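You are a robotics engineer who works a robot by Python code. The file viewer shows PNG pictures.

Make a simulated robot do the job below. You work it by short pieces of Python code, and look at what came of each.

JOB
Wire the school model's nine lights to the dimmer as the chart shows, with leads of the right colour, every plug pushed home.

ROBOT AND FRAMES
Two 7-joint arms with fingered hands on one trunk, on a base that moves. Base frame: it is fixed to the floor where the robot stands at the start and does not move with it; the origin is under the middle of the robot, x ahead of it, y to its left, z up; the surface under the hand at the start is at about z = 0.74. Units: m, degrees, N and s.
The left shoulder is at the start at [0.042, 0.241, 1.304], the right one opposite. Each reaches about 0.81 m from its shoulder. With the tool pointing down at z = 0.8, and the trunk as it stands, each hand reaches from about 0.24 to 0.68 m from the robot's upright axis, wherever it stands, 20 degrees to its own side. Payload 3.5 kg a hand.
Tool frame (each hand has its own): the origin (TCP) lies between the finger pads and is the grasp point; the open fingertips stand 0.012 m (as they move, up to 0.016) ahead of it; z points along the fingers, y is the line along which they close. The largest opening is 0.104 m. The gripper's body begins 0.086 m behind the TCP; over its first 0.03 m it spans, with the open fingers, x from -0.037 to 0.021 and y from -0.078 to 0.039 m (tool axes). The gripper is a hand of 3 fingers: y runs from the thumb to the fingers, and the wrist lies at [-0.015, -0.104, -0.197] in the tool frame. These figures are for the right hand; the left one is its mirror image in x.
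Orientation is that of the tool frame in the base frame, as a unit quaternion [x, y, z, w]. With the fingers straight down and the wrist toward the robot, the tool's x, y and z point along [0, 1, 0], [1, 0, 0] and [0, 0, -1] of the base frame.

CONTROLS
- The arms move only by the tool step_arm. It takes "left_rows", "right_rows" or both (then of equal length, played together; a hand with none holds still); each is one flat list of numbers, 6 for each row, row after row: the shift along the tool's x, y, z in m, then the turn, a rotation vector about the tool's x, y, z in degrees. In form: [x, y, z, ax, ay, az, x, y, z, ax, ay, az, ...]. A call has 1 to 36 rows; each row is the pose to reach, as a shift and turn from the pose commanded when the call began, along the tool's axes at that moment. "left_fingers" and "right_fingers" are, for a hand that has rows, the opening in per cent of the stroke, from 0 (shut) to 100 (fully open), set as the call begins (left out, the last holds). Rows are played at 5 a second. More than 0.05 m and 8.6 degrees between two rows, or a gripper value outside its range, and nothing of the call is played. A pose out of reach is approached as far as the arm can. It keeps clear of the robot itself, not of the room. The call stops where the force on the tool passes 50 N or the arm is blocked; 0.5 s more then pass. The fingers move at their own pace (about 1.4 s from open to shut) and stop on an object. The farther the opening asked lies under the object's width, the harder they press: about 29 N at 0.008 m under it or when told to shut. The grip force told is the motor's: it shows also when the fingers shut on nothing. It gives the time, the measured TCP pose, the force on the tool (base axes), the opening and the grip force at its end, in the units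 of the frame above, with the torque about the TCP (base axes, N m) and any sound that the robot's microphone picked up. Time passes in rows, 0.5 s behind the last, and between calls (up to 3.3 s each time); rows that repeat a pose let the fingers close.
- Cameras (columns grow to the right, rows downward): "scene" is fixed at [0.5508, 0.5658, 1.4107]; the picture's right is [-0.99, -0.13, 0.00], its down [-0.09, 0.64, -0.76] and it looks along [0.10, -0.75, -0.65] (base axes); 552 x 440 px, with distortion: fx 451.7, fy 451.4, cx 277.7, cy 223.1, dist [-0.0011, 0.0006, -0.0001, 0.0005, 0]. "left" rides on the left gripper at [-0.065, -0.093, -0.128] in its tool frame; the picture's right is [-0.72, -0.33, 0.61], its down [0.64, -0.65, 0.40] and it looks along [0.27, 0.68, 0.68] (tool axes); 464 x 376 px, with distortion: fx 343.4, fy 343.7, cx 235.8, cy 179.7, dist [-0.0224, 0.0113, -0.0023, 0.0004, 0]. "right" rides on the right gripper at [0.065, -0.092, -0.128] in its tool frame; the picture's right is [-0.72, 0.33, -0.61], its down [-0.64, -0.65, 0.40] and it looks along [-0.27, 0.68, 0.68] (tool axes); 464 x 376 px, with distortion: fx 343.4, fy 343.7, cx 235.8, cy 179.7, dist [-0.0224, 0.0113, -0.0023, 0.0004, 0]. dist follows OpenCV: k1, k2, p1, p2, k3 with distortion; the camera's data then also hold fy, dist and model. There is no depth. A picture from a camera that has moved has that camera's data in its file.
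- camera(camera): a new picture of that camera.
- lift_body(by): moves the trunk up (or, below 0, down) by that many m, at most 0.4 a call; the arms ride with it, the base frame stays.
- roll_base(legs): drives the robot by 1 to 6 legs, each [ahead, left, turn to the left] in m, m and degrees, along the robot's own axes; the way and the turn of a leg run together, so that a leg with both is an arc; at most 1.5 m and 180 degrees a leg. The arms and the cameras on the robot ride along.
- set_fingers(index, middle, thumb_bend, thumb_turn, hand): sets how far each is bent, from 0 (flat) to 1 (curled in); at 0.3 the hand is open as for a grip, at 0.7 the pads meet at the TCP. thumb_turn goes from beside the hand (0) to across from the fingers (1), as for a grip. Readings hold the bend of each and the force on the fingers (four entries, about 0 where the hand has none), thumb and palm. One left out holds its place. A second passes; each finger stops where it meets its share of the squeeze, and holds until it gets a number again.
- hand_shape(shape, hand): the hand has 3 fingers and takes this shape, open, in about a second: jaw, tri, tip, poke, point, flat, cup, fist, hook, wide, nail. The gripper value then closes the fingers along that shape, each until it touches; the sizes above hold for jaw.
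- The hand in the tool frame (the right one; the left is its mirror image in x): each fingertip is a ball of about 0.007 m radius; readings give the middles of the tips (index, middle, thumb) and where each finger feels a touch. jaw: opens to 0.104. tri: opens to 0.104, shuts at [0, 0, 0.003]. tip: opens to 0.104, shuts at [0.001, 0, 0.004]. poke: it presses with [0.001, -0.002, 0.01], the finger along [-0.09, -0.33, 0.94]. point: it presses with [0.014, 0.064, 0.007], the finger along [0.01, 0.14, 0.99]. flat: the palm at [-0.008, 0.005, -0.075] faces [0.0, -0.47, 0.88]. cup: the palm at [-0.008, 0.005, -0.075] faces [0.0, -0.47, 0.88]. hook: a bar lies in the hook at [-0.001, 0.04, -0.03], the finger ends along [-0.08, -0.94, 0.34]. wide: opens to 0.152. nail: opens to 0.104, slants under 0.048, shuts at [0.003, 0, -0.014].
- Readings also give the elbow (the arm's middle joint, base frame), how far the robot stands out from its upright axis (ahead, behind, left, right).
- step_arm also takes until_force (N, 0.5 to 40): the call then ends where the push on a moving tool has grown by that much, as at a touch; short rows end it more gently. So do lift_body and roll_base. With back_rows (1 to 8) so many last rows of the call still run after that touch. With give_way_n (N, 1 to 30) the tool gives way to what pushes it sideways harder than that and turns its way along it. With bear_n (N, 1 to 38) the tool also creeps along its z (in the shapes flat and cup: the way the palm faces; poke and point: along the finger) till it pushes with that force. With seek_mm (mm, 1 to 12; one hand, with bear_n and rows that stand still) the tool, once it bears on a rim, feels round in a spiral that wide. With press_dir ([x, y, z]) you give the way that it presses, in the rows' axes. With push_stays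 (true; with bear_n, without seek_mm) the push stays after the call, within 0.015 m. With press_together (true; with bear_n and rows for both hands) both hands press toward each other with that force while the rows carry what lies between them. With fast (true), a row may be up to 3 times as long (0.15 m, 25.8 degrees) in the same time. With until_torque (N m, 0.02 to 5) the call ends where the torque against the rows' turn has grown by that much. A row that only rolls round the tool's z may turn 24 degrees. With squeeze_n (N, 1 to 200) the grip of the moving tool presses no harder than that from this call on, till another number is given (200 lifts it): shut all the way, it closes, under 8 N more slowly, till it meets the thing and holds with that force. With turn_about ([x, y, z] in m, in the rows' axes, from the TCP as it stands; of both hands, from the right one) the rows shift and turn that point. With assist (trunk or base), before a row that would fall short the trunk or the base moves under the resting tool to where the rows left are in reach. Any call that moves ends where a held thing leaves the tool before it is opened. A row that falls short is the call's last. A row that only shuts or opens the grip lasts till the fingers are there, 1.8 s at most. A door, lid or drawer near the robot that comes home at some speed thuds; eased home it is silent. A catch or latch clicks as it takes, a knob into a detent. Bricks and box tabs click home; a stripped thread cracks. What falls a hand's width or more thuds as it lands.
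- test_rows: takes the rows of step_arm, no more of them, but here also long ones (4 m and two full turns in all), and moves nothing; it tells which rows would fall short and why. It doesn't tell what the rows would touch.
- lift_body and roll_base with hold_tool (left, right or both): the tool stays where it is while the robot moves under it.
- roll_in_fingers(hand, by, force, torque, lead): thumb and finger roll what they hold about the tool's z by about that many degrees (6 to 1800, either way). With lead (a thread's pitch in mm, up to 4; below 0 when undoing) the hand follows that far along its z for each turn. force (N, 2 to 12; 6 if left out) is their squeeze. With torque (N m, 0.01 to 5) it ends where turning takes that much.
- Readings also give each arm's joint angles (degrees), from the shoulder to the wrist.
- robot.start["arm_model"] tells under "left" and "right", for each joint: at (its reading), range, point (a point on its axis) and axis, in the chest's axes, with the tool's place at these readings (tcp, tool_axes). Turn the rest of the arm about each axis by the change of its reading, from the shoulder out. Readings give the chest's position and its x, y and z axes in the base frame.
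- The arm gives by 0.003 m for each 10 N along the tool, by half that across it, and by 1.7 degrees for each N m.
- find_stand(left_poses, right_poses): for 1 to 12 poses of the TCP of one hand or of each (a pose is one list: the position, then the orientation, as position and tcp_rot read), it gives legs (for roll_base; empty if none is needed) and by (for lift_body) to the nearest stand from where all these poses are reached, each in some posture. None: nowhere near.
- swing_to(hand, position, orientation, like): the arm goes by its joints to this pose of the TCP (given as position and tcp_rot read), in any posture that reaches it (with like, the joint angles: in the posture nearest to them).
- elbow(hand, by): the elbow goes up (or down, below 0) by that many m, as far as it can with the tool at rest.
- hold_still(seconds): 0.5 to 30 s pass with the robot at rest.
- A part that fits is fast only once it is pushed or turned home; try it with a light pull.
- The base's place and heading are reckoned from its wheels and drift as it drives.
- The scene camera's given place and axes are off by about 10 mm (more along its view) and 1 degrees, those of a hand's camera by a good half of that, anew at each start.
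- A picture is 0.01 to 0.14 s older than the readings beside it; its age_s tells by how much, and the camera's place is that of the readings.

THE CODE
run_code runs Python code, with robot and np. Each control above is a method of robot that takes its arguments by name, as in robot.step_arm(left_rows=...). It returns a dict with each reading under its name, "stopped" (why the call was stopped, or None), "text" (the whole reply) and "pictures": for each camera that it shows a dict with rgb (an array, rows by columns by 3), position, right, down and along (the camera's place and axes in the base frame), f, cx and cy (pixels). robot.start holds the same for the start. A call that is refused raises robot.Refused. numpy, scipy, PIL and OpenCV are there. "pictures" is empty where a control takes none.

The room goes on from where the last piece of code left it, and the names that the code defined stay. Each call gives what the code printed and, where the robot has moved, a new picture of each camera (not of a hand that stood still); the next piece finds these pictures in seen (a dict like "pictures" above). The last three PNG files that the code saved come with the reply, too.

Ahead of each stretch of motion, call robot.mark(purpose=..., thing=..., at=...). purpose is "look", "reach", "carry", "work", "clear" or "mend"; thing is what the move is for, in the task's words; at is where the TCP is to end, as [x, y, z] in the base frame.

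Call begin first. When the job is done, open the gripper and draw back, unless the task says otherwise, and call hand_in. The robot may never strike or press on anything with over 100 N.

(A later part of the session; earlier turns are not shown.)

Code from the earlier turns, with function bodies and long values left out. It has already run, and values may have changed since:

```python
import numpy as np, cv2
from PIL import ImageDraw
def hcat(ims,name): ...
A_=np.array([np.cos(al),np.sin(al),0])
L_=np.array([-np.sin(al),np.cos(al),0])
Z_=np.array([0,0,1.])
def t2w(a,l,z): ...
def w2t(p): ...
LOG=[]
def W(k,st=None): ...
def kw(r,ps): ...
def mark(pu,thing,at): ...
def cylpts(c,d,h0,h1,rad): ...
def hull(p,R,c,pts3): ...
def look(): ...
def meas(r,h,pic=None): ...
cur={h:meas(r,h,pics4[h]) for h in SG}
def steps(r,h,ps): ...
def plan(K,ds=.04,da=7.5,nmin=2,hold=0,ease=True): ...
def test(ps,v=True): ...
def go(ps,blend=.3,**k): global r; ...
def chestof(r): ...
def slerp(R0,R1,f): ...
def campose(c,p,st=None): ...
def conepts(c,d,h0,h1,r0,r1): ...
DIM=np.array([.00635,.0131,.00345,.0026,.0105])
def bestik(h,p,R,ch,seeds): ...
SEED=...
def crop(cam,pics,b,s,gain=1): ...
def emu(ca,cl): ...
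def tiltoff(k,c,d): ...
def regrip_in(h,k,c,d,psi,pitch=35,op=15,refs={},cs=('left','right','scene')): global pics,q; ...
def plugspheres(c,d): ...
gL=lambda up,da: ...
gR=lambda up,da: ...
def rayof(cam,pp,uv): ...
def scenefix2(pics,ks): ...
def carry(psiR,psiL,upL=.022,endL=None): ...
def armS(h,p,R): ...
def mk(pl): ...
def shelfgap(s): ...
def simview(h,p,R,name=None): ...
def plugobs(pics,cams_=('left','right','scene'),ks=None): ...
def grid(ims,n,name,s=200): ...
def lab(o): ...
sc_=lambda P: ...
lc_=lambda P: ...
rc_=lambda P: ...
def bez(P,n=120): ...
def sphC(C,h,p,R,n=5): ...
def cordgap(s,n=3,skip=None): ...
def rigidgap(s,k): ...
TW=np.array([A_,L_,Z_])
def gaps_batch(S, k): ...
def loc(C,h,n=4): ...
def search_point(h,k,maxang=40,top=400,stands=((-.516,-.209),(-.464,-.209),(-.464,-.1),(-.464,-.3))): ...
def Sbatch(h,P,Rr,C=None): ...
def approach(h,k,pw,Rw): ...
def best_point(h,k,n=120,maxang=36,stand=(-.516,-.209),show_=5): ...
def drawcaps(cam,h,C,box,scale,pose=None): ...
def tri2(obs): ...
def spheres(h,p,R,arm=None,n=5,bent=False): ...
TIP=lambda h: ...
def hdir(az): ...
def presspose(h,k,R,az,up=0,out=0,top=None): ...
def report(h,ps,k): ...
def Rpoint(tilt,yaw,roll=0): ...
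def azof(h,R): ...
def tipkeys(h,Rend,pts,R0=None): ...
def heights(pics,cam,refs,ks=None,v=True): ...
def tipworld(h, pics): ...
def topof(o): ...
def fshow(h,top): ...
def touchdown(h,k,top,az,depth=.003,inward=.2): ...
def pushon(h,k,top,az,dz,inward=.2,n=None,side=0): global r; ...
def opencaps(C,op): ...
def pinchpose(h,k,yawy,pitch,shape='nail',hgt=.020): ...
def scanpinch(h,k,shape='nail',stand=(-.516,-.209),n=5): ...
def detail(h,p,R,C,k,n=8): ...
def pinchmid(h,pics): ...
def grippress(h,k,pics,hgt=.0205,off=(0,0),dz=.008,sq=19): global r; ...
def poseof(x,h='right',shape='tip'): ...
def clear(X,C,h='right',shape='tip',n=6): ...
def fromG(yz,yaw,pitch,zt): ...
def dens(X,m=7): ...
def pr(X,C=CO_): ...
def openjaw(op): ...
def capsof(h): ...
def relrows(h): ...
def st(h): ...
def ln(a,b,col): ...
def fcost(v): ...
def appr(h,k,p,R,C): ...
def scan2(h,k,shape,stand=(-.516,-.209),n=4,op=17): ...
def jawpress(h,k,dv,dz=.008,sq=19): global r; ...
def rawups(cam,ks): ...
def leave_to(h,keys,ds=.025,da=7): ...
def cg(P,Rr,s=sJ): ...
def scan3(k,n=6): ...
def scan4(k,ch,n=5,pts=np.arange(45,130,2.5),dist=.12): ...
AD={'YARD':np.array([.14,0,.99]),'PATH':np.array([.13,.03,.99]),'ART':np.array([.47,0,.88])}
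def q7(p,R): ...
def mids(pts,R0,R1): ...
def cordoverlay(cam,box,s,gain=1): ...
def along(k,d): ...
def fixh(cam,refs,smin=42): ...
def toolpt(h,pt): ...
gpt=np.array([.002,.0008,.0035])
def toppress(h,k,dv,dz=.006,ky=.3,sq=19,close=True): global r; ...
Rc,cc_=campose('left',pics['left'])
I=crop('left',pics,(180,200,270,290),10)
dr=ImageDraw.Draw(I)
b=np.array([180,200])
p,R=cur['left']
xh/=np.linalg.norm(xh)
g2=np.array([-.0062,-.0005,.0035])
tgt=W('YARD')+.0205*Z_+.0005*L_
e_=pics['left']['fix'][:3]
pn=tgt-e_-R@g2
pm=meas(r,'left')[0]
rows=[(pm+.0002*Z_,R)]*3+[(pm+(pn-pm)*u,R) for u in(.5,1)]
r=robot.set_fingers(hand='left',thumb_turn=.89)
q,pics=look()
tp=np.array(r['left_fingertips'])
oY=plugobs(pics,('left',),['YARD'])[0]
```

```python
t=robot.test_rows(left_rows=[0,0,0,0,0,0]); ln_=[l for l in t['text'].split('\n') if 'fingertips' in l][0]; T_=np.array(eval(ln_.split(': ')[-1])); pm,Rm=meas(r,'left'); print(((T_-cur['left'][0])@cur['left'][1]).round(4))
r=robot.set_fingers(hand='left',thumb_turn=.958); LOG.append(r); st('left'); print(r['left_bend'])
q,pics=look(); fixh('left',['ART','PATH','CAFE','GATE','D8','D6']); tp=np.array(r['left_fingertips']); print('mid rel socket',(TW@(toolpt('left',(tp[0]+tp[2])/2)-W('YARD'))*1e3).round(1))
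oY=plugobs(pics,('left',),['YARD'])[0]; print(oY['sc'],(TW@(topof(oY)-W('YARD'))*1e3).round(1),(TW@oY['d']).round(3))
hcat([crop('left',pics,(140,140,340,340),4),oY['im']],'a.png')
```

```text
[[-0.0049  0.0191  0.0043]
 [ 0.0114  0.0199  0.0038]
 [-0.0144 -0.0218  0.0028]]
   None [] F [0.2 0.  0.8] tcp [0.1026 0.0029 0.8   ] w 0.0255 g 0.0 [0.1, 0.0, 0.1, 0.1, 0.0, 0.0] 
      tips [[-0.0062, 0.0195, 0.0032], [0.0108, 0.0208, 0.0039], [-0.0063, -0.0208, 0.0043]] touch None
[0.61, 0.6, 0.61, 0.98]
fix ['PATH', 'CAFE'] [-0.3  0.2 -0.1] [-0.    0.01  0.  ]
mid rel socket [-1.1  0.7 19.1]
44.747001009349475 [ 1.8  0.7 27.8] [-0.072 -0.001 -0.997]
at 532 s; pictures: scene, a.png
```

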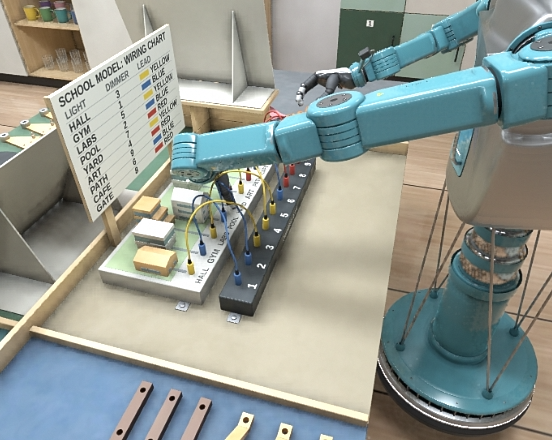

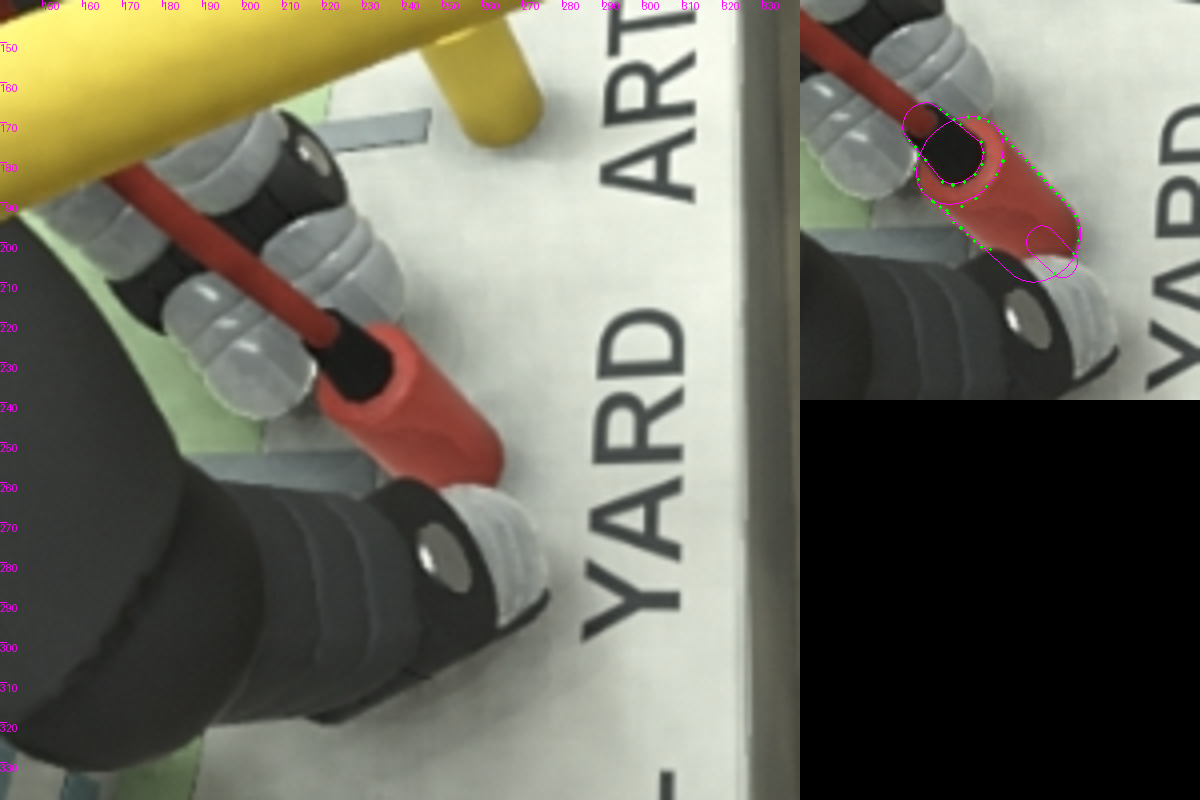

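```python
p,R=cur['left']; rows=[(p+.0014*xh+.0008*Z_,R)]
mark('mend','regrip the plug in YARD',rows[-1][0]); go({'left':rows},blend=0)
r=robot.set_fingers(hand='left',index=.72,thumb_bend=.72); LOG.append(r); st('left'); print(r['left_bend'])
q,pics=look(); fixh('left',['ART','PATH','CAFE','GATE','D8','D6']); tp=np.array(r['left_fingertips']); print('mid rel socket',(TW@(toolpt('left',(tp[0]+tp[2])/2)-W('YARD'))*1e3).round(1))
def leanview(k,box,tl=((0,0),),s=9,dz=0):
    Rc,cc_=campose('left',pics['left']); I=crop('left',pics,box,s); dr=ImageDraw.Draw(I); b=np.array(box[:2])
    for (ta,tl_),col in zip(tl,((255,0,255),(0,255,0))):
        d=-(Z_+ta*A_+tl_*L_); d/=np.linalg.norm(d); c=W(k)+dz*Z_-.0131*d-(.002*(d+Z_))
        for q_ in (cylpts(c,d,-DIM[1],DIM[1],DIM[0]),cylpts(c,d,-DIM[1],-DIM[1],DIM[0]),conepts(c,d,-DIM[1],-DIM[1]-DIM[4],DIM[2],DIM[3])): dr.polygon([tuple(y) for y in (hull(pics['left'],Rc,cc_,q_)-b+.5)*s],outline=col)
    return I
leanview('YARD',(190,190,290,290)).save('a.png')
```

```text
None [] F [-1.7  2.3  1.1] tcp [0.103  0.0053 0.8022] w 0.0073 g 9.8 [8.6, 0.1, 0.1, 0.0, 11.2, 0.0] 
      tips [[-0.0046, 0.0135, 0.0045], [0.0108, 0.0208, 0.0039], [-0.0064, -0.0079, 0.0045]] touch [[-0.0074, 0.0096, 0.0052], None, [-0.0061, -0.0023, 0.0044]]
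[0.63, 0.6, 0.71, 0.99]
fix ['PATH', 'CAFE'] [-0.3  0.4  0.2] [-0.04  0.01  0.01]
mid rel socket [ 1.7  0.4 20.3]
at 534 s; pictures: scene, left, a.png
```

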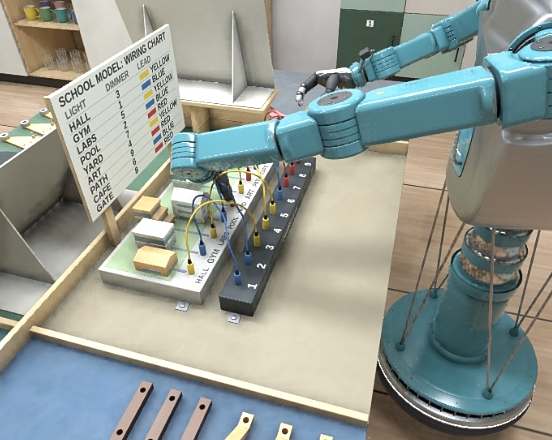

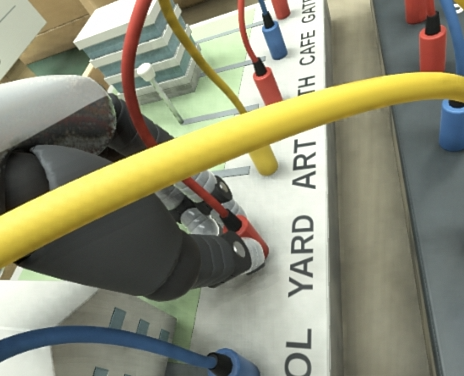

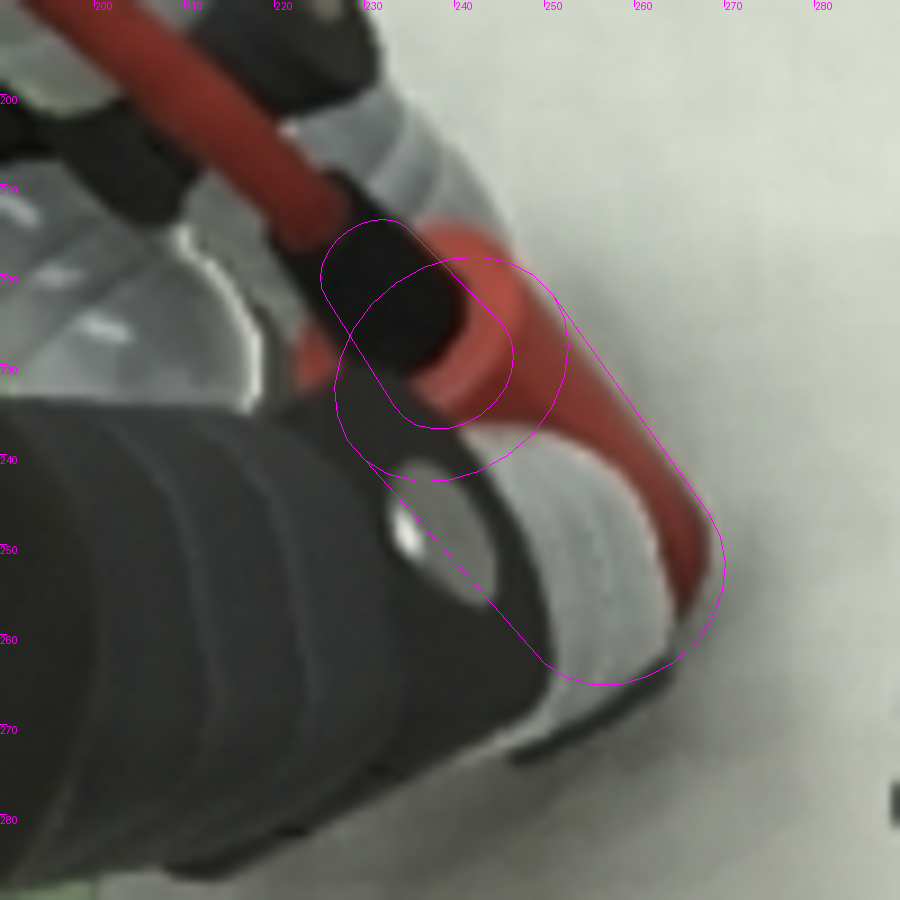

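```python
toppress('left','YARD',-.0016*A_+.0016*L_,dz=.0065,ky=.25,close=False)
q,pics=look(); fixh('left',['ART','PATH','CAFE','GATE','D8','D6']); tp=np.array(r['left_fingertips']); print('mid rel socket',(TW@(toolpt('left',(tp[0]+tp[2])/2)-W('YARD'))*1e3).round(1))
leanview('YARD',(190,190,290,290)).save('a.png')
```

```text
None [] F [2.  0.5 7.1] tcp [0.1023 0.0068 0.7998] w 0.0073 g 9.7 [9.2, 0.0, 0.1, 0.1, 9.4, 0.0] 
      tips [[-0.0046, 0.0135, 0.0045], [0.0108, 0.0208, 0.0039], [-0.007, -0.0085, 0.0035]] touch [[-0.0067, 0.0101, 0.0055], None, [-0.0072, -0.0032, 0.0043]]
fix ['ART', 'CAFE'] [-0.4  0.3 -0.6] [ 0.05  0.01 -0.05]
mid rel socket [ 0.3  1.6 18.2]
at 535 s; pictures: scene, a.png
```

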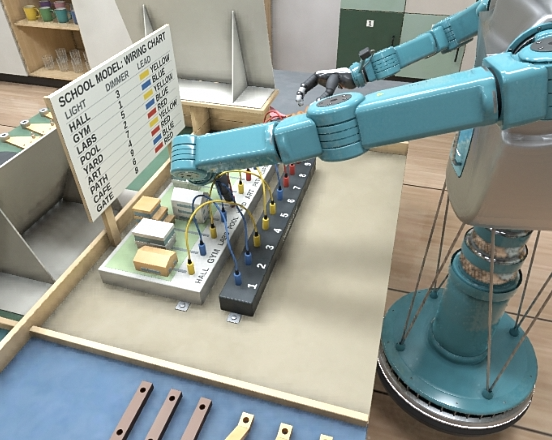

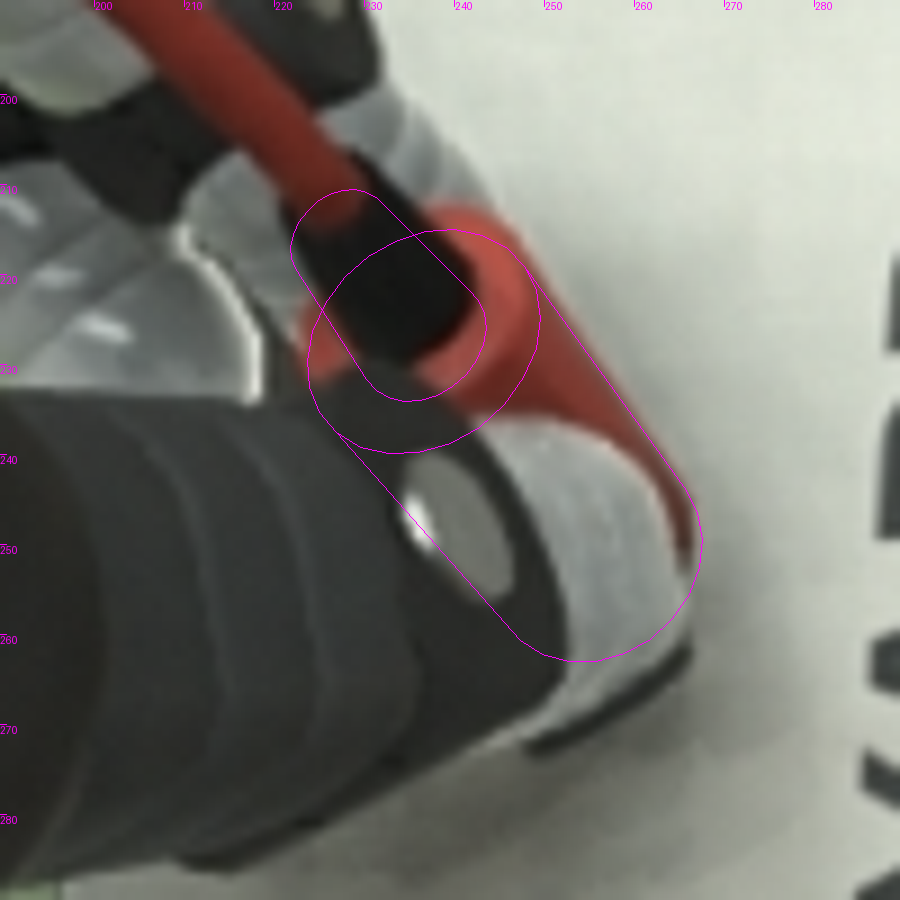

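```python
toppress('left','YARD',.0008*A_+.0005*L_,dz=.0032,ky=.2,close=False)
q,pics=look(); fixh('left',['ART','PATH','CAFE','GATE','D8','D6']); tp=np.array(r['left_fingertips']); print('mid rel socket',(TW@(toolpt('left',(tp[0]+tp[2])/2)-W('YARD'))*1e3).round(1))
hcat([leanview('YARD',(190,190,290,290)),crop('scene',pics,(205,170,255,220),16)],'a.png')
```

```text
None [] F [ 0.8  0.  10.1] tcp [0.1023 0.007  0.7985] w 0.0072 g 9.9 [9.6, 0.0, 0.1, 0.0, 9.6, 0.1] 
      tips [[-0.0046, 0.0135, 0.0045], [0.0112, 0.0197, 0.0038], [-0.007, -0.0085, 0.0035]] touch [[-0.0067, 0.0103, 0.0052], None, [-0.0067, -0.0019, 0.0042]]
fix ['ART', 'CAFE'] [-0.7  0.5  0.7] [-0.07  0.02 -0.04]
mid rel socket [ 0.1  2.5 18. ]
at 538 s; pictures: scene, a.png
```

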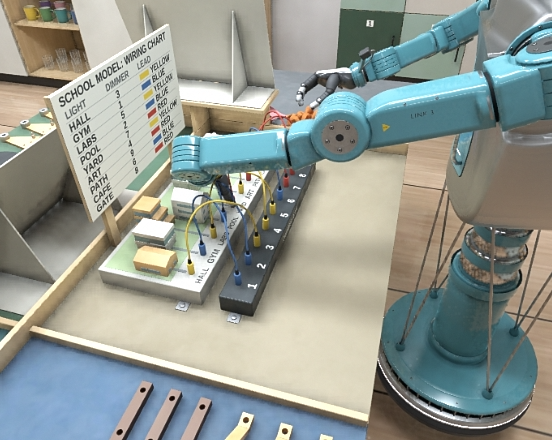

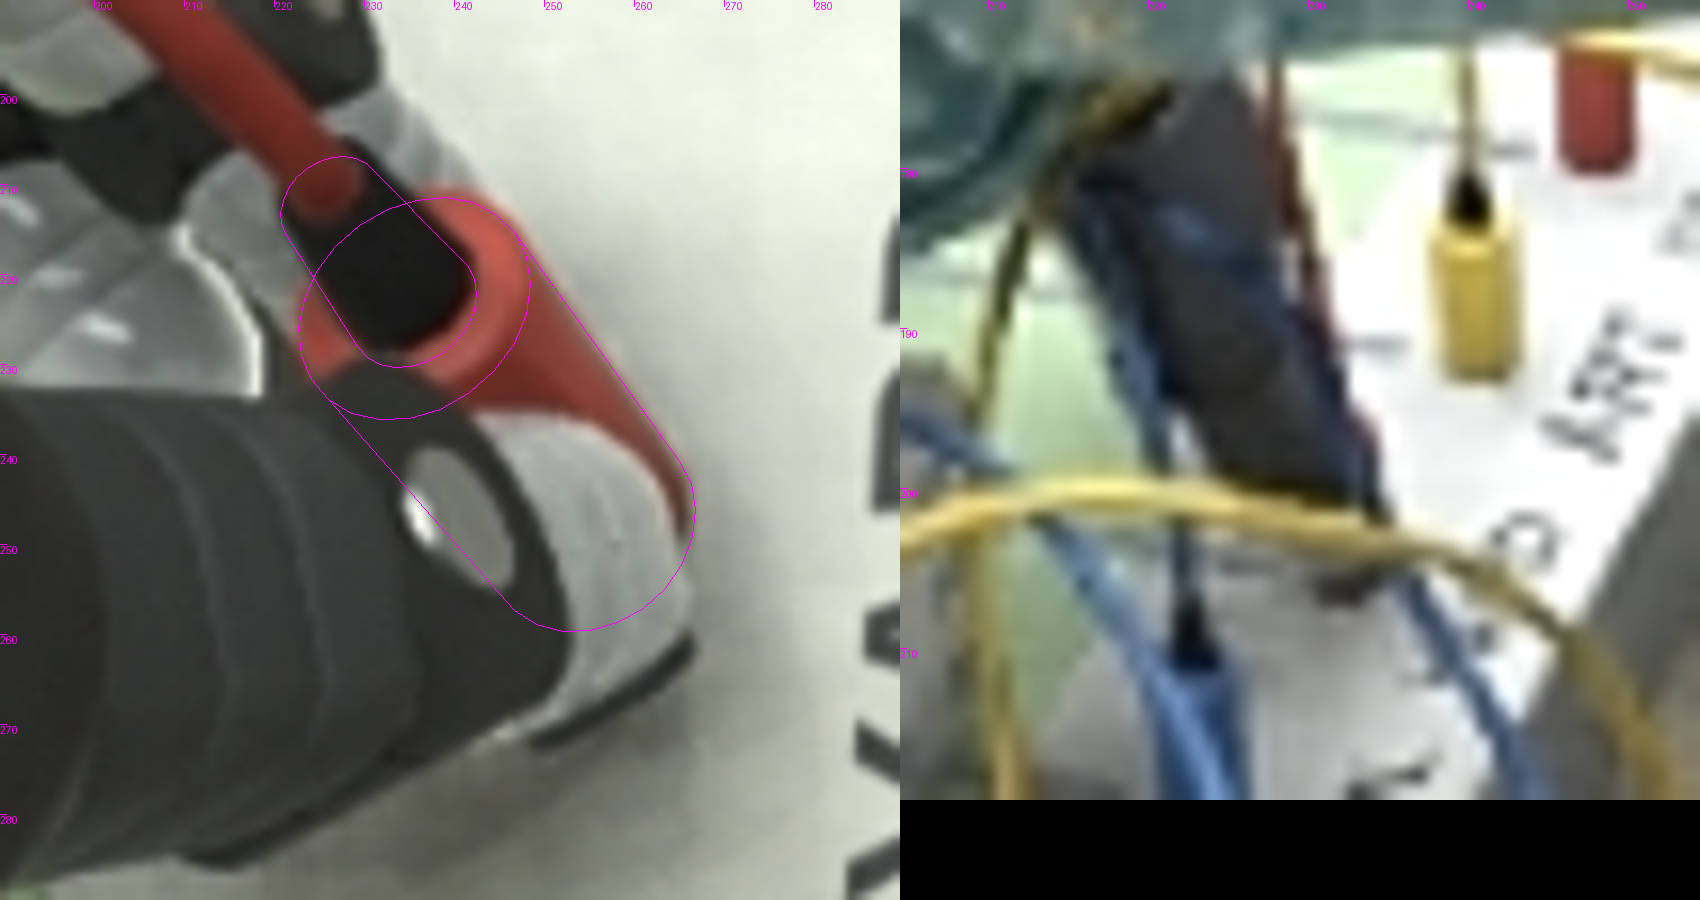

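```python
old_img=pics['left']['rgb'].copy()
toppress('left','YARD',0*A_,dz=.0018,ky=.25,close=False)
q,pics=look(); new_img=pics['left']['rgb']
def shiftof(a,b,box):
    x0,y0,x1,y1=box; A=cv2.cvtColor(np.asarray(a,np.uint8),cv2.COLOR_RGB2GRAY).astype(np.float32); B=cv2.cvtColor(np.asarray(b,np.uint8),cv2.COLOR_RGB2GRAY).astype(np.float32)
    s=4; T=cv2.resize(A[y0:y1,x0:x1],None,fx=s,fy=s,interpolation=cv2.INTER_CUBIC); S=cv2.resize(B[y0-6:y1+6,x0-6:x1+6],None,fx=s,fy=s,interpolation=cv2.INTER_CUBIC)
    m=cv2.matchTemplate(S,T,cv2.TM_CCOEFF_NORMED); j,i=np.unravel_index(m.argmax(),m.shape); return (i/s-6,j/s-6,round(float(m.max()),3))
print('plug top',shiftof(old_img,new_img,(228,205,252,230)),'label',shiftof(old_img,new_img,(278,215,312,295)))
fixh('left',['ART','PATH','CAFE','GATE','D8','D6']); leanview('YARD',(190,190,290,290)).save('a.png')
```

```text
None [] F [1.3 0.6 9.3] tcp [0.1023 0.0072 0.7984] w 0.0072 g 10.1 [9.4, 0.1, 0.1, 0.0, 10.0, 0.0] 
      tips [[-0.0046, 0.0135, 0.0045], [0.0112, 0.0197, 0.0038], [-0.007, -0.0085, 0.0035]] touch [[-0.0067, 0.0099, 0.0058], None, [-0.0084, -0.0027, 0.0035]]
plug top (np.float64(0.0), np.float64(0.0), 0.999) label (np.float64(0.0), np.float64(-0.25), 0.999)
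fix ['ART', 'CAFE'] [-0.5  0.2  0.3] [-0.02  0.02 -0.06]
at 538 s; pictures: scene, a.png
```

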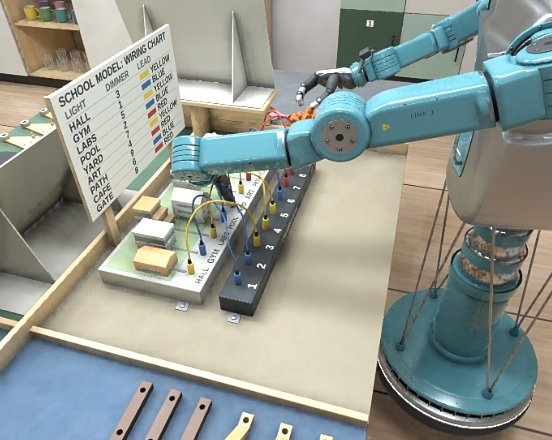

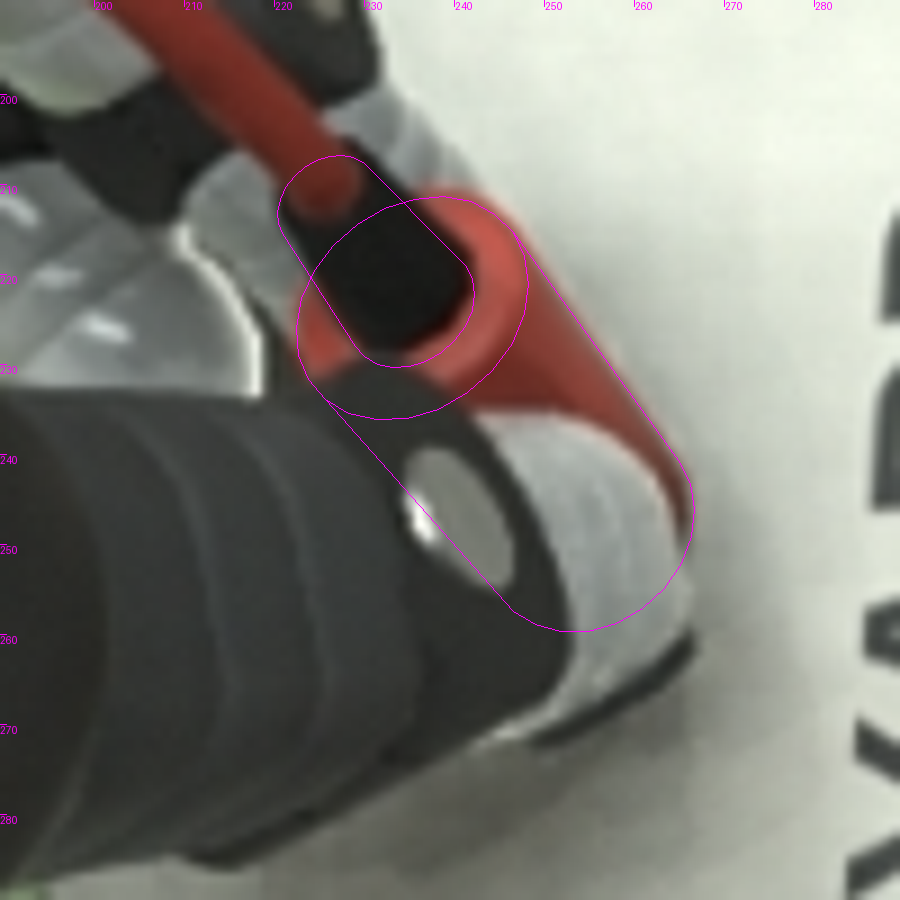

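```python
def capsC(op=25):
    C=openjaw(op); C[6,0]+=.0065; C[6,3]+=.0055; C[7,0]+=.0055; C[7,3]+=.003; C[8,0]+=.003; return C
g2=np.array([-.007,.004,.004]); CC=capsC()
def gpose(k,yw,pt,hgt=.0205):
    R=pinchpose('left',k,yw,pt,'jaw')[1]; return W(k)+hgt*Z_-R@g2,R
ch=chestof(r); sC=loc(CC,'left',7)
for k,yws,pts in(('PATH',range(-75,-34,5),np.arange(95,112,2.5)),('ART',range(-20,61,5),np.arange(70,100,2.5))):
    out=[]
    for yw in yws:
        for pt in pts:
            p,R=gpose(k,yw,pt); g=cg(np.array([w2t(p),w2t(p)-[0,0,.003]]),np.array([TW@R]*2),sC).min(); out.append((g,yw,float(pt)))
    out.sort(reverse=True)
    for g,yw,pt in out[:6]:
        p,R=gpose(k,yw,pt); print(k,round(g,4),yw,pt,'m',round(bestik('left',p,R,ch,SEED['left'][:2])[0]),[d_ for d_ in detail('left',p,R,CC,k) if d_[1]!=k][:4])
```

```text
PATH 0.0015 -70 95.0 m 36 [(0.002, 'cART', 8), (0.0048, 'cPATH', 10), (0.0056, 'cCAFE', 10), (0.0103, 'cYARD', 11)]
PATH 0.001 -65 100.0 m 34 [(0.0016, 'cART', 8), (0.0091, 'cYARD', 11), (0.0109, 'b1', 5), (0.0116, 'ART', 7)]
PATH 0.0008 -65 97.5 m 37 [(0.0032, 'cART', 11), (0.0079, 'cYARD', 11), (0.0091, 'cPATH', 10), (0.0098, 'cCAFE', 10)]
PATH -0.0 -70 97.5 m 32 [(0.0005, 'cART', 8), (0.0078, 'cPATH', 10), (0.0081, 'cCAFE', 10), (0.0105, 'ART', 7)]
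PATH -0.0001 -60 105.0 m 29 [(0.0006, 'cART', 8), (0.0067, 'cYARD', 11), (0.0094, 'b1', 5), (0.0118, 'ART', 7)]
PATH -0.0003 -65 95.0 m 39 [(0.0021, 'cART', 11), (0.0062, 'cPATH', 10), (0.0068, 'cYARD', 11), (0.007, 'cCAFE', 10)]
ART -0.0073 30 82.5 m 30 [(-0.0071, 'cGATE', 13), (-0.0061, 'cART', 9), (-0.005, 'cCAFE', 10), (-0.0034, 'cYARD', 9)]
ART -0.0077 40 82.5 m 25 [(-0.0072, 'cART', 9), (-0.0055, 'cCAFE', 10), (-0.0021, 'cPATH', 13), (-0.0005, 'cGATE', 13)]
ART -0.0077 60 70.0 m -12 [(-0.0048, 'cCAFE', 11), (-0.0013, 'cPATH', 8), (0.0034, 'cART', 9), (0.0127, 'PATH', 7)]
ART -0.0077 50 80.0 m 21 [(-0.007, 'cART', 9), (-0.0043, 'cCAFE', 10), (0.0023, 'cPATH', 13), (0.0079, 'cYARD', 9)]
ART -0.0077 35 82.5 m 27 [(-0.0067, 'cART', 9), (-0.0055, 'cCAFE', 10), (-0.0038, 'cGATE', 13), (-0.0018, 'cYARD', 9)]
ART -0.0078 45 80.0 m 23 [(-0.0059, 'cCAFE', 10), (-0.0055, 'cART', 9), (-0.0048, 'cPATH', 13), (0.0032, 'cGATE', 13)]
at 538 s; pictures: none, as the robot has not moved
```

```python
pP,RP=gpose('PATH',-66,99); p,R=cur['left']; pm=meas(r,'left')[0]
def gk(u,a,l,z,R): return (u,t2w(a,l,z)-R@g2,R)
sv=cur['left']; cur['left']=(pm,R); m0=w2t(pm+R@g2); print(m0)
K={'left':[gk(.1,m0[0]+.002,m0[1],.822,R),gk(.28,.108,m0[1],.875,R),gk(.42,.122,-.018,.915,slerp(R,RP,.2)),gk(.58,.124,-.09,.915,slerp(R,RP,.8)),gk(.72,.110,-.110,.875,RP),(1,pP+TW.T@AD['PATH']*.012,RP)]}
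psP=plan(K,ds=.02,da=6); print(steps(None,'left',psP['left'])); cur['left']=sv
test(psP)
for p_,R_ in psP['left']: print(w2t(p_+R_@g2),detail('left',p_,R_,CC,'none')[:3],round(bestik('left',p_,R_,ch,SEED['left'][:1])[0]))
```

```text
[ 0.0974 -0.0001  0.7965]
(np.float64(0.019528702773092144), np.float64(1.1469339596552162))
36 rows: every row is in reach
[ 0.0975 -0.0001  0.7998] [(-0.0075, 'cPOOL', 8), (0.0, 'cLABS', 11), (0.0037, 'YARD', 0)] 13
[ 0.0978 -0.0001  0.8038] [(-0.0068, 'cPOOL', 8), (0.0031, 'cLABS', 11), (0.0038, 'YARD', 0)] 17
[ 0.0981 -0.0001  0.8084] [(-0.0059, 'cPOOL', 8), (0.0042, 'YARD', 0), (0.0068, 'cLABS', 11)] 20
[ 0.0986 -0.0001  0.8137] [(-0.0049, 'cPOOL', 8), (0.0065, 'YARD', 0), (0.0088, 'cYARD', 0)] 22
[ 0.0991 -0.0001  0.8197] [(-0.0038, 'cPOOL', 8), (0.0081, 'YARD', 0), (0.009, 'cYARD', 0)] 24
[ 0.0998 -0.0001  0.8263] [(-0.0026, 'cPOOL', 8), (0.0095, 'cYARD', 0), (0.0111, 'YARD', 0)] 25
[ 0.1008 -0.0001  0.8338] [(-0.0013, 'cPOOL', 8), (0.0102, 'cYARD', 0), (0.0163, 'cLABS', 8)] 26
[ 0.1019 -0.0001  0.8419] [(0.0, 'cPOOL', 8), (0.0111, 'cYARD', 0), (0.0165, 'cLABS', 8)] 27
[ 0.1033 -0.      0.8506] [(0.002, 'cPOOL', 8), (0.0113, 'cYARD', 6), (0.0168, 'cLABS', 8)] 28
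[ 0.105  -0.      0.8598] [(0.0054, 'cPOOL', 8), (0.0104, 'cYARD', 6), (0.0174, 'cLABS', 8)] 29
[ 0.1068 -0.0001  0.8692] [(0.0099, 'cYARD', 6), (0.0103, 'cPOOL', 8), (0.018, 'cLABS', 8)] 29
[ 0.1089 -0.0004  0.8789] [(0.0101, 'cYARD', 6), (0.0169, 'cPOOL', 8), (0.0192, 'cLABS', 8)] 28
[ 0.1125 -0.0026  0.891 ] [(0.0111, 'cYARD', 6), (0.0251, 'cART', 0), (0.0256, 'cLABS', 8)] 27
[ 0.1168 -0.0069  0.9033] [(0.0147, 'cYARD', 6), (0.0288, 'cART', 0), (0.0363, 'cLABS', 8)] 25
[ 0.1205 -0.0129  0.9125] [(0.0189, 'cYARD', 6), (0.0324, 'cART', 6), (0.0469, 'cLABS', 8)] 23
[ 0.1223 -0.0203  0.915 ] [(0.0193, 'cYARD', 6), (0.0291, 'cART', 6), (0.0538, 'cLABS', 8)] 23
[ 0.1234 -0.0347  0.9151] [(0.0197, 'cYARD', 6), (0.0229, 'cART', 6), (0.0638, 'cLABS', 8)] 25
[ 0.1244 -0.0541  0.9151] [(0.0207, 'cART', 6), (0.0266, 'cYARD', 6), (0.068, 'cCAFE', 1)] 27
[ 0.1248 -0.0735  0.9151] [(0.0272, 'cART', 6), (0.0355, 'cYARD', 6), (0.0543, 'cCAFE', 0)] 28
[ 0.1243 -0.0877  0.915 ] [(0.0354, 'cART', 6), (0.0411, 'cYARD', 7), (0.0439, 'cCAFE', 0)] 30
[ 0.1223 -0.0952  0.9124] [(0.0372, 'cCAFE', 0), (0.0385, 'cART', 6), (0.0415, 'cYARD', 7)] 32
[ 0.1186 -0.1018  0.903 ] [(0.0294, 'cCAFE', 0), (0.0369, 'cART', 7), (0.0383, 'cYARD', 7)] 34
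[ 0.1144 -0.1069  0.8904] [(0.0221, 'cCAFE', 1), (0.0299, 'cPATH', 0), (0.0325, 'cYARD', 8)] 35
[ 0.1109 -0.1097  0.8786] [(0.0174, 'cCAFE', 1), (0.021, 'cPATH', 0), (0.0257, 'cYARD', 8)] 36
[ 0.1087 -0.1102  0.87  ] [(0.0155, 'cCAFE', 1), (0.0161, 'cPATH', 0), (0.0218, 'cYARD', 8)] 36
[ 0.1068 -0.1104  0.8621] [(0.0128, 'cPATH', 0), (0.0141, 'cCAFE', 1), (0.0189, 'cART', 8)] 36
[ 0.105  -0.1107  0.8547] [(0.0108, 'cPATH', 0), (0.0119, 'cCAFE', 2), (0.0156, 'cART', 8)] 36
[ 0.1035 -0.1109  0.8477] [(0.0096, 'cPATH', 0), (0.0108, 'cCAFE', 2), (0.0129, 'cART', 8)] 36
[ 0.1021 -0.111   0.8413] [(0.0091, 'cPATH', 0), (0.0102, 'cCAFE', 2), (0.0107, 'cART', 8)] 36
[ 0.101  -0.1112  0.8354] [(0.0087, 'cPATH', 0), (0.0089, 'cART', 8), (0.0099, 'cCAFE', 2)] 36
[ 0.1001 -0.1113  0.83  ] [(0.0074, 'cART', 8), (0.0085, 'cPATH', 0), (0.0097, 'cCAFE', 2)] 36
[ 0.0995 -0.1114  0.8252] [(0.0063, 'cART', 8), (0.0083, 'cPATH', 0), (0.0097, 'PATH', 0)] 36
[ 0.099  -0.1114  0.8209] [(0.0053, 'cART', 8), (0.0077, 'PATH', 0), (0.0082, 'cPATH', 0)] 36
[ 0.0987 -0.1114  0.8172] [(0.0044, 'cART', 8), (0.0068, 'PATH', 0), (0.0081, 'cPATH', 0)] 36
[ 0.0986 -0.1114  0.814 ] [(0.0037, 'cART', 8), (0.0062, 'PATH', 0), (0.008, 'cPATH', 0)] 35
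[ 0.0985 -0.1114  0.8114] [(0.0031, 'cART', 8), (0.0048, 'PATH', 0), (0.0085, 'cPATH', 0)] 35
at 538 s; pictures: scene
```

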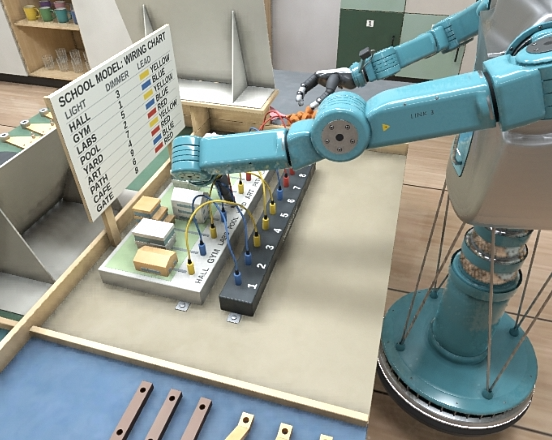

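```python
out=[]
for yw in range(-110,111,5):
    for pt in np.arange(55,125,2.5):
        p,R=gpose('ART',yw,pt); g=cg(np.array([w2t(p),w2t(p)-[0,0,.003],w2t(p)+[.003,0,.02],w2t(p)+[.007,0,.04]]),np.array([TW@R]*4),sC).min(); out.append((g,yw,float(pt)))
out.sort(reverse=True); n=0
for g,yw,pt in out[:160]:
    p,R=gpose('ART',yw,pt); m=bestik('left',p,R,ch,SEED['left'][:2])[0]
    if m>0:
        print(round(g,4),yw,pt,'m',round(m),[d_ for d_ in detail('left',p,R,CC,'ART') if d_[1]!='ART'][:4]); n+=1
        if n>9: break
for yw,pt in((-66,100),(-70,105),(-80,102),(-90,100),(-60,108)):
    p,R=gpose('ART',yw,pt); print(yw,pt,'m',round(bestik('left',p,R,ch,SEED['left'][:2])[0]),[d_ for d_ in detail('left',p,R,CC,'ART') if d_[1]!='ART'][:4])
```

```text
-0.0053 -80 95.0 m 21 [(-0.0053, 'cYARD', 8), (-0.0023, 'cART', 10), (0.008, 'cLABS', 13), (0.0088, 'YARD', 7)]
-0.0056 -85 92.5 m 19 [(-0.0047, 'cYARD', 8), (-0.0041, 'cART', 10), (0.004, 'cLABS', 13), (0.0087, 'YARD', 7)]
-66 100 m 34 [(-0.0084, 'cYARD', 8), (-0.0007, 'cART', 10), (0.0109, 'b1', 5), (0.0112, 'YARD', 7)]
-70 105 m -10 [(-0.0061, 'cYARD', 8), (0.0064, 'cART', 13), (0.0085, 'YARD', 7), (0.0094, 'b1', 5)]
-80 102 m -17 [(-0.0045, 'cYARD', 8), (0.0071, 'cART', 10), (0.0079, 'YARD', 7), (0.0079, 'cLABS', 13)]
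-90 100 m -26 [(-0.0008, 'cYARD', 8), (0.0044, 'cLABS', 13), (0.0073, 'cART', 10), (0.0093, 'YARD', 7)]
-60 108 m 16 [(-0.0103, 'cYARD', 8), (0.0044, 'cART', 13), (0.0085, 'b1', 5), (0.0105, 'YARD', 7)]
at 538 s; pictures: none, as the robot has not moved
```

```python
for yw,pt in((-72,98),(-70,100),(-75,97)):
    p_,R_=gpose('ART',yw,pt); print(yw,pt,'m',round(bestik('left',p_,R_,ch,SEED['left'][:2])[0]),[d_ for d_ in detail('left',p_,R_,CC,'ART') if d_[1]!='ART'][:3])
pA,RA=gpose('ART',-72,98); p,R=cur['left']
sv=cur['left']; cur['left']=(pm,R)
K={'left':[gk(.12,m0[0]+.002,m0[1],.826,R),gk(.3,.109,m0[1],.872,R),gk(.43,.124,-.012,.895,slerp(R,RA,.25)),gk(.56,.124,-.046,.89,slerp(R,RA,.8)),gk(.72,.110,-.055,.86,RA),(1,pA+TW.T@AD['PATH']*.012,RA)]}
psA=plan(K,ds=.02,da=6); print(steps(None,'left',psA['left'])); cur['left']=sv
test(psA)
for p_,R_ in psA['left']: print(w2t(p_+R_@g2),detail('left',p_,R_,CC,'none')[:3],round(bestik('left',p_,R_,ch,SEED['left'][:1])[0]))
```

```text
-72 98 m 29 [(-0.0071, 'cYARD', 8), (-0.0011, 'cART', 10), (0.0098, 'YARD', 7)]
-70 100 m 25 [(-0.0074, 'cYARD', 8), (0.0011, 'cART', 10), (0.0098, 'YARD', 7)]
-75 97 m 26 [(-0.0063, 'cYARD', 8), (-0.0013, 'cART', 10), (0.0093, 'YARD', 7)]
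(np.float64(0.019095574850281165), np.float64(3.6665379766024517))
20 rows: every row is in reach
[ 0.0975 -0.0001  0.8029] [(-0.0068, 'cPOOL', 8), (0.0023, 'cLABS', 11), (0.0037, 'YARD', 0)] 17
[ 0.098  -0.0001  0.8112] [(-0.0053, 'cPOOL', 8), (0.005, 'YARD', 0), (0.0089, 'cLABS', 11)] 21
[ 0.0989 -0.0001  0.8212] [(-0.0034, 'cPOOL', 8), (0.0084, 'YARD', 0), (0.0089, 'cYARD', 0)] 25
[ 0.1002 -0.0001  0.833 ] [(-0.0012, 'cPOOL', 8), (0.0099, 'cYARD', 0), (0.0156, 'YARD', 0)] 27
[ 0.1025 -0.0001  0.8468] [(0.0011, 'cPOOL', 8), (0.0117, 'cYARD', 0), (0.0166, 'cLABS', 8)] 28
[ 0.1058 -0.      0.8613] [(0.0061, 'cPOOL', 8), (0.0102, 'cYARD', 6), (0.0178, 'cLABS', 8)] 28
[ 0.1101 -0.0003  0.8747] [(0.0098, 'cYARD', 6), (0.0143, 'cPOOL', 8), (0.0201, 'cLABS', 8)] 26
[ 0.1186 -0.0046  0.8887] [(0.0117, 'cYARD', 6), (0.029, 'cPOOL', 7), (0.0292, 'cART', 0)] 14
[ 0.1241 -0.0131  0.895 ] [(0.0132, 'cYARD', 6), (0.0319, 'cART', 0), (0.0381, 'b5', 6)] 9
[ 0.1249 -0.0318  0.8932] [(0.0138, 'cYARD', 6), (0.0251, 'cART', 6), (0.0465, 'b5', 6)] 9
[ 0.1239 -0.0463  0.8898] [(0.0171, 'cART', 6), (0.0176, 'cYARD', 7), (0.0556, 'b5', 6)] 12
[ 0.1189 -0.0512  0.8804] [(0.0108, 'cART', 6), (0.0138, 'cYARD', 7), (0.0554, 'b5', 7)] 23
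[ 0.1125 -0.0544  0.8666] [(0.0044, 'cYARD', 8), (0.0065, 'cART', 6), (0.0461, 'cPATH', 0)] 29
[ 0.1085 -0.0552  0.8553] [(-0.0027, 'cYARD', 8), (0.0064, 'cART', 8), (0.0365, 'ART', 0)] 31
[ 0.1054 -0.0556  0.8454] [(-0.0048, 'cYARD', 8), (0.0053, 'cART', 8), (0.0269, 'ART', 0)] 32
[ 0.1029 -0.0558  0.8364] [(-0.0059, 'cYARD', 8), (0.0046, 'cART', 8), (0.0188, 'ART', 0)] 33
[ 0.1009 -0.0559  0.8284] [(-0.0067, 'cYARD', 8), (0.0043, 'cART', 8), (0.0124, 'ART', 0)] 33
[ 0.0996 -0.0559  0.8215] [(-0.0073, 'cYARD', 8), (0.0043, 'cART', 8), (0.0084, 'ART', 0)] 32
[ 0.0989 -0.0557  0.8158] [(-0.0075, 'cYARD', 8), (0.0047, 'cART', 8), (0.0069, 'ART', 0)] 32
[ 0.0985 -0.0554  0.8114] [(-0.0078, 'cYARD', 8), (0.0046, 'ART', 0), (0.0052, 'cART', 8)] 31
at 538 s; pictures: scene
```

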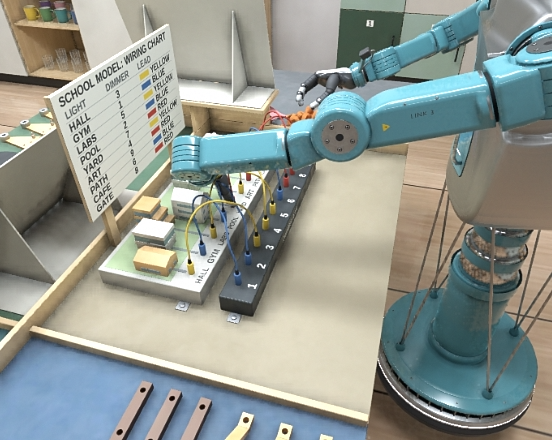

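```python
def unload_open(k):
    global r
    p,R=cur['left']; pm=meas(r,'left')[0]; p1=pm-.0008*Z_
    mark('clear',f'let go of the plug in {k}',p1); go({'left':[(p+(p1-p)*.6,R),(p1,R)]},blend=0); print('F',r['left_ft_force'])
    r=robot.set_fingers(hand='left',index=.585,thumb_bend=.6); LOG.append(r); st('left')
unload_open('YARD')
q,pics=look(); fixh('left',['ART','PATH','CAFE','GATE','D8','D6'])
oY=plugobs(pics,('left',),['YARD'])[0]; print(oY['sc'],(TW@(topof(oY)-W('YARD'))*1e3).round(1),(TW@oY['d']).round(3))
mark('reach','plug in ART, to press it fully home',pA)
go(psA); st('left'); q,pics=look()
fixh('left',['PATH','CAFE','GATE','D8','D7','D9']); print('grip pt rel socket',(TW@(toolpt('left',g2)-W('ART'))*1e3).round(1))
hcat([leanview('ART',(190,190,290,290)),oY['im']],'a.png')
```

```text
F [2.1, 0.9, 0.7]
   None [] F [ 0.4 -0.2  0. ] tcp [0.1003 0.007  0.8   ] w 0.0299 g 0.1 [0.0, 0.0, 0.0, 0.0, 0.0, 0.1] 
      tips [[-0.0054, 0.0229, 0.005], [0.0112, 0.0197, 0.0038], [-0.0066, -0.021, 0.0033]] touch None
fix ['ART', 'CAFE'] [-0.3 -0.7  0.6] [-0.03  0.01 -0.07]
54.47235704711705 [-1.1 -0.3 27.4] [ 0.028  0.024 -0.999]
   None [] F [ 0.2 -0.1  0.5] tcp [ 0.103  -0.0503  0.816 ] w 0.0297 g 0.0 [0.0, 0.0, 0.0, 0.0, 0.0, 0.0] 
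      tips [[-0.0054, 0.0229, 0.005], [0.0112, 0.0197, 0.0038], [-0.0066, -0.021, 0.0033]] touch None
fix ['CAFE', 'GATE', 'D7'] [-0.5  0.5 -1.5] [0.13 0.04 0.01]
grip pt rel socket [-0.4  0.5 32.7]
at 544 s; pictures: scene, left, a.png
```

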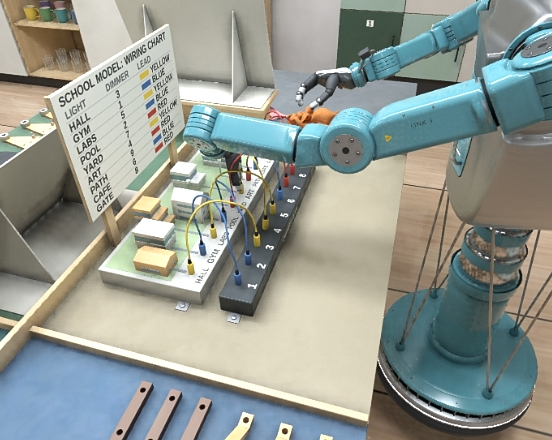

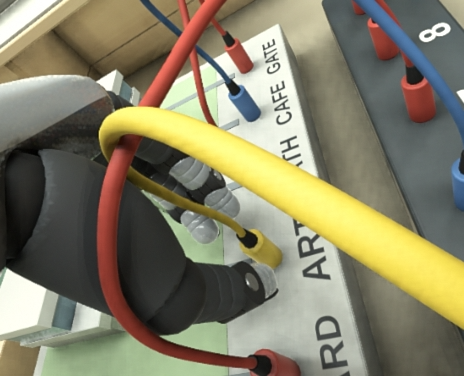

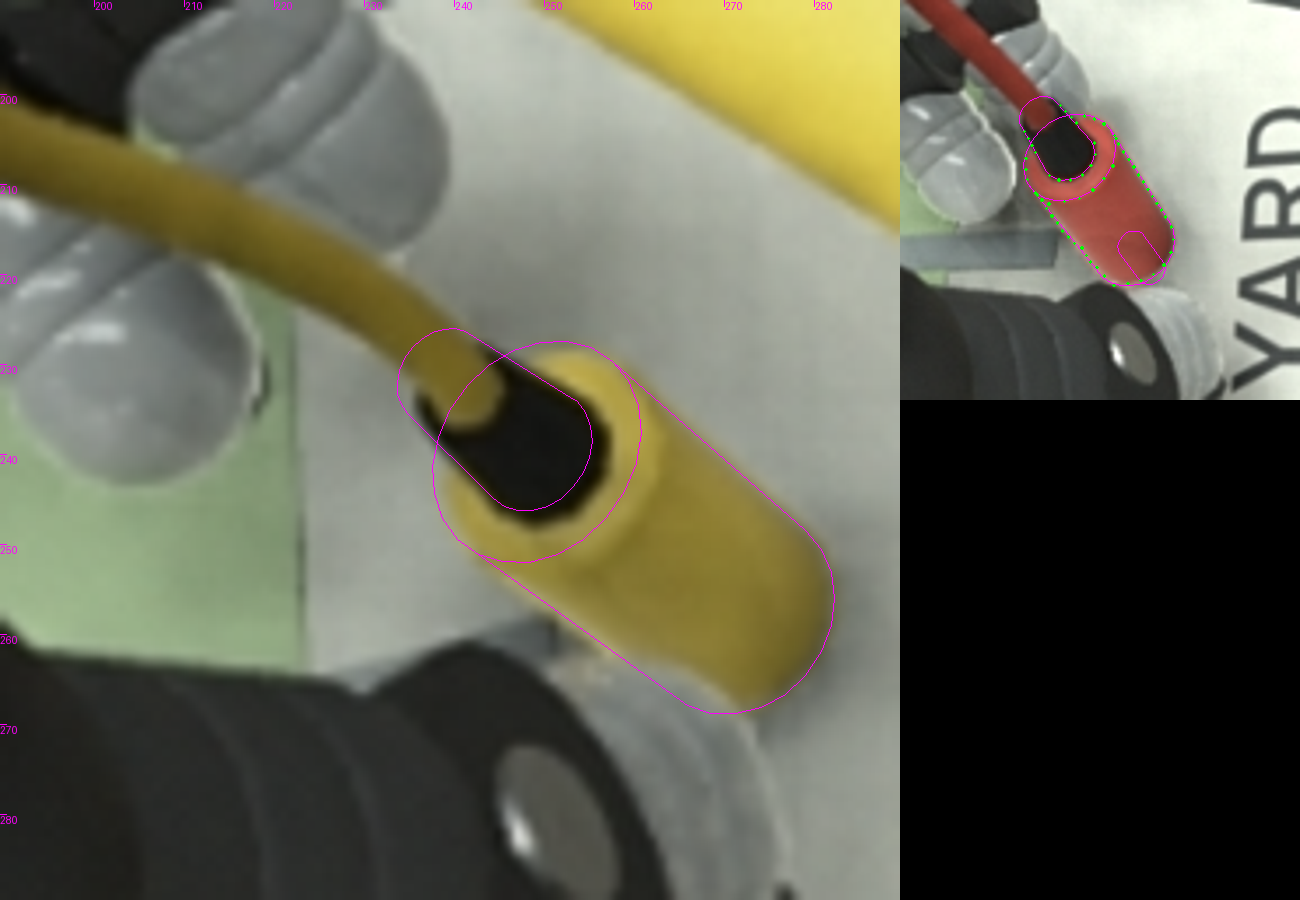

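```python
def lower_to(k,refs,off):
    global q,pics
    dv=W(k)+.0205*Z_+off[0]*A_+off[1]*L_-toolpt('left',g2); print((TW@dv*1e3).round(1))
    p,R=cur['left']; rows=[(p+np.r_[dv[:2]*min(1,u*1.3),dv[2]*u],R) for u in(.35,.7,1)]
    mark('reach',f'plug in {k}, to press it fully home',rows[-1][0]); go({'left':rows},blend=0); st('left')
    q,pics=look(); fixh('left',refs); print('grip pt rel socket',(TW@(toolpt('left',g2)-W(k))*1e3).round(1))
    o=plugobs(pics,('left',),[k])[0]; b=o['c']+.0131*o['d']-W(k); print(round(o['sc']),'top',(TW@(topof(o)-W(k))*1e3).round(1),'base up',round((b@o['e2'])/o['e2'][2]*1e3,1),'d',(TW@o['d']).round(3)); return o
o=lower_to('ART',['PATH','CAFE','GATE','D8','D7','D9'],(-.0004,.0005)); picsA0=pics
hcat([leanview('ART',(190,190,290,290)),o['im']],'a.png')
```

```text
[ -0.   -0.  -12.2]
   None [] F [-0.4 -0.3 -0.3] tcp [ 0.102  -0.0503  0.8034] w 0.0297 g 0.1 [0.0, 0.0, 0.0, 0.0, 0.1, 0.1] 
      tips [[-0.0054, 0.0229, 0.005], [0.0112, 0.0197, 0.0038], [-0.0066, -0.021, 0.0033]] touch None
fix ['PATH', 'CAFE', 'GATE', 'D7'] [-0.   0.7  0.3] [0.03 0.01 0.02]
grip pt rel socket [-0.7  0.5 21.4]
53 top [-1.2  1.4 27.1] base up 0.0 d [ 0.031 -0.032 -0.999]
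at 545 s; pictures: scene, left, a.png
```

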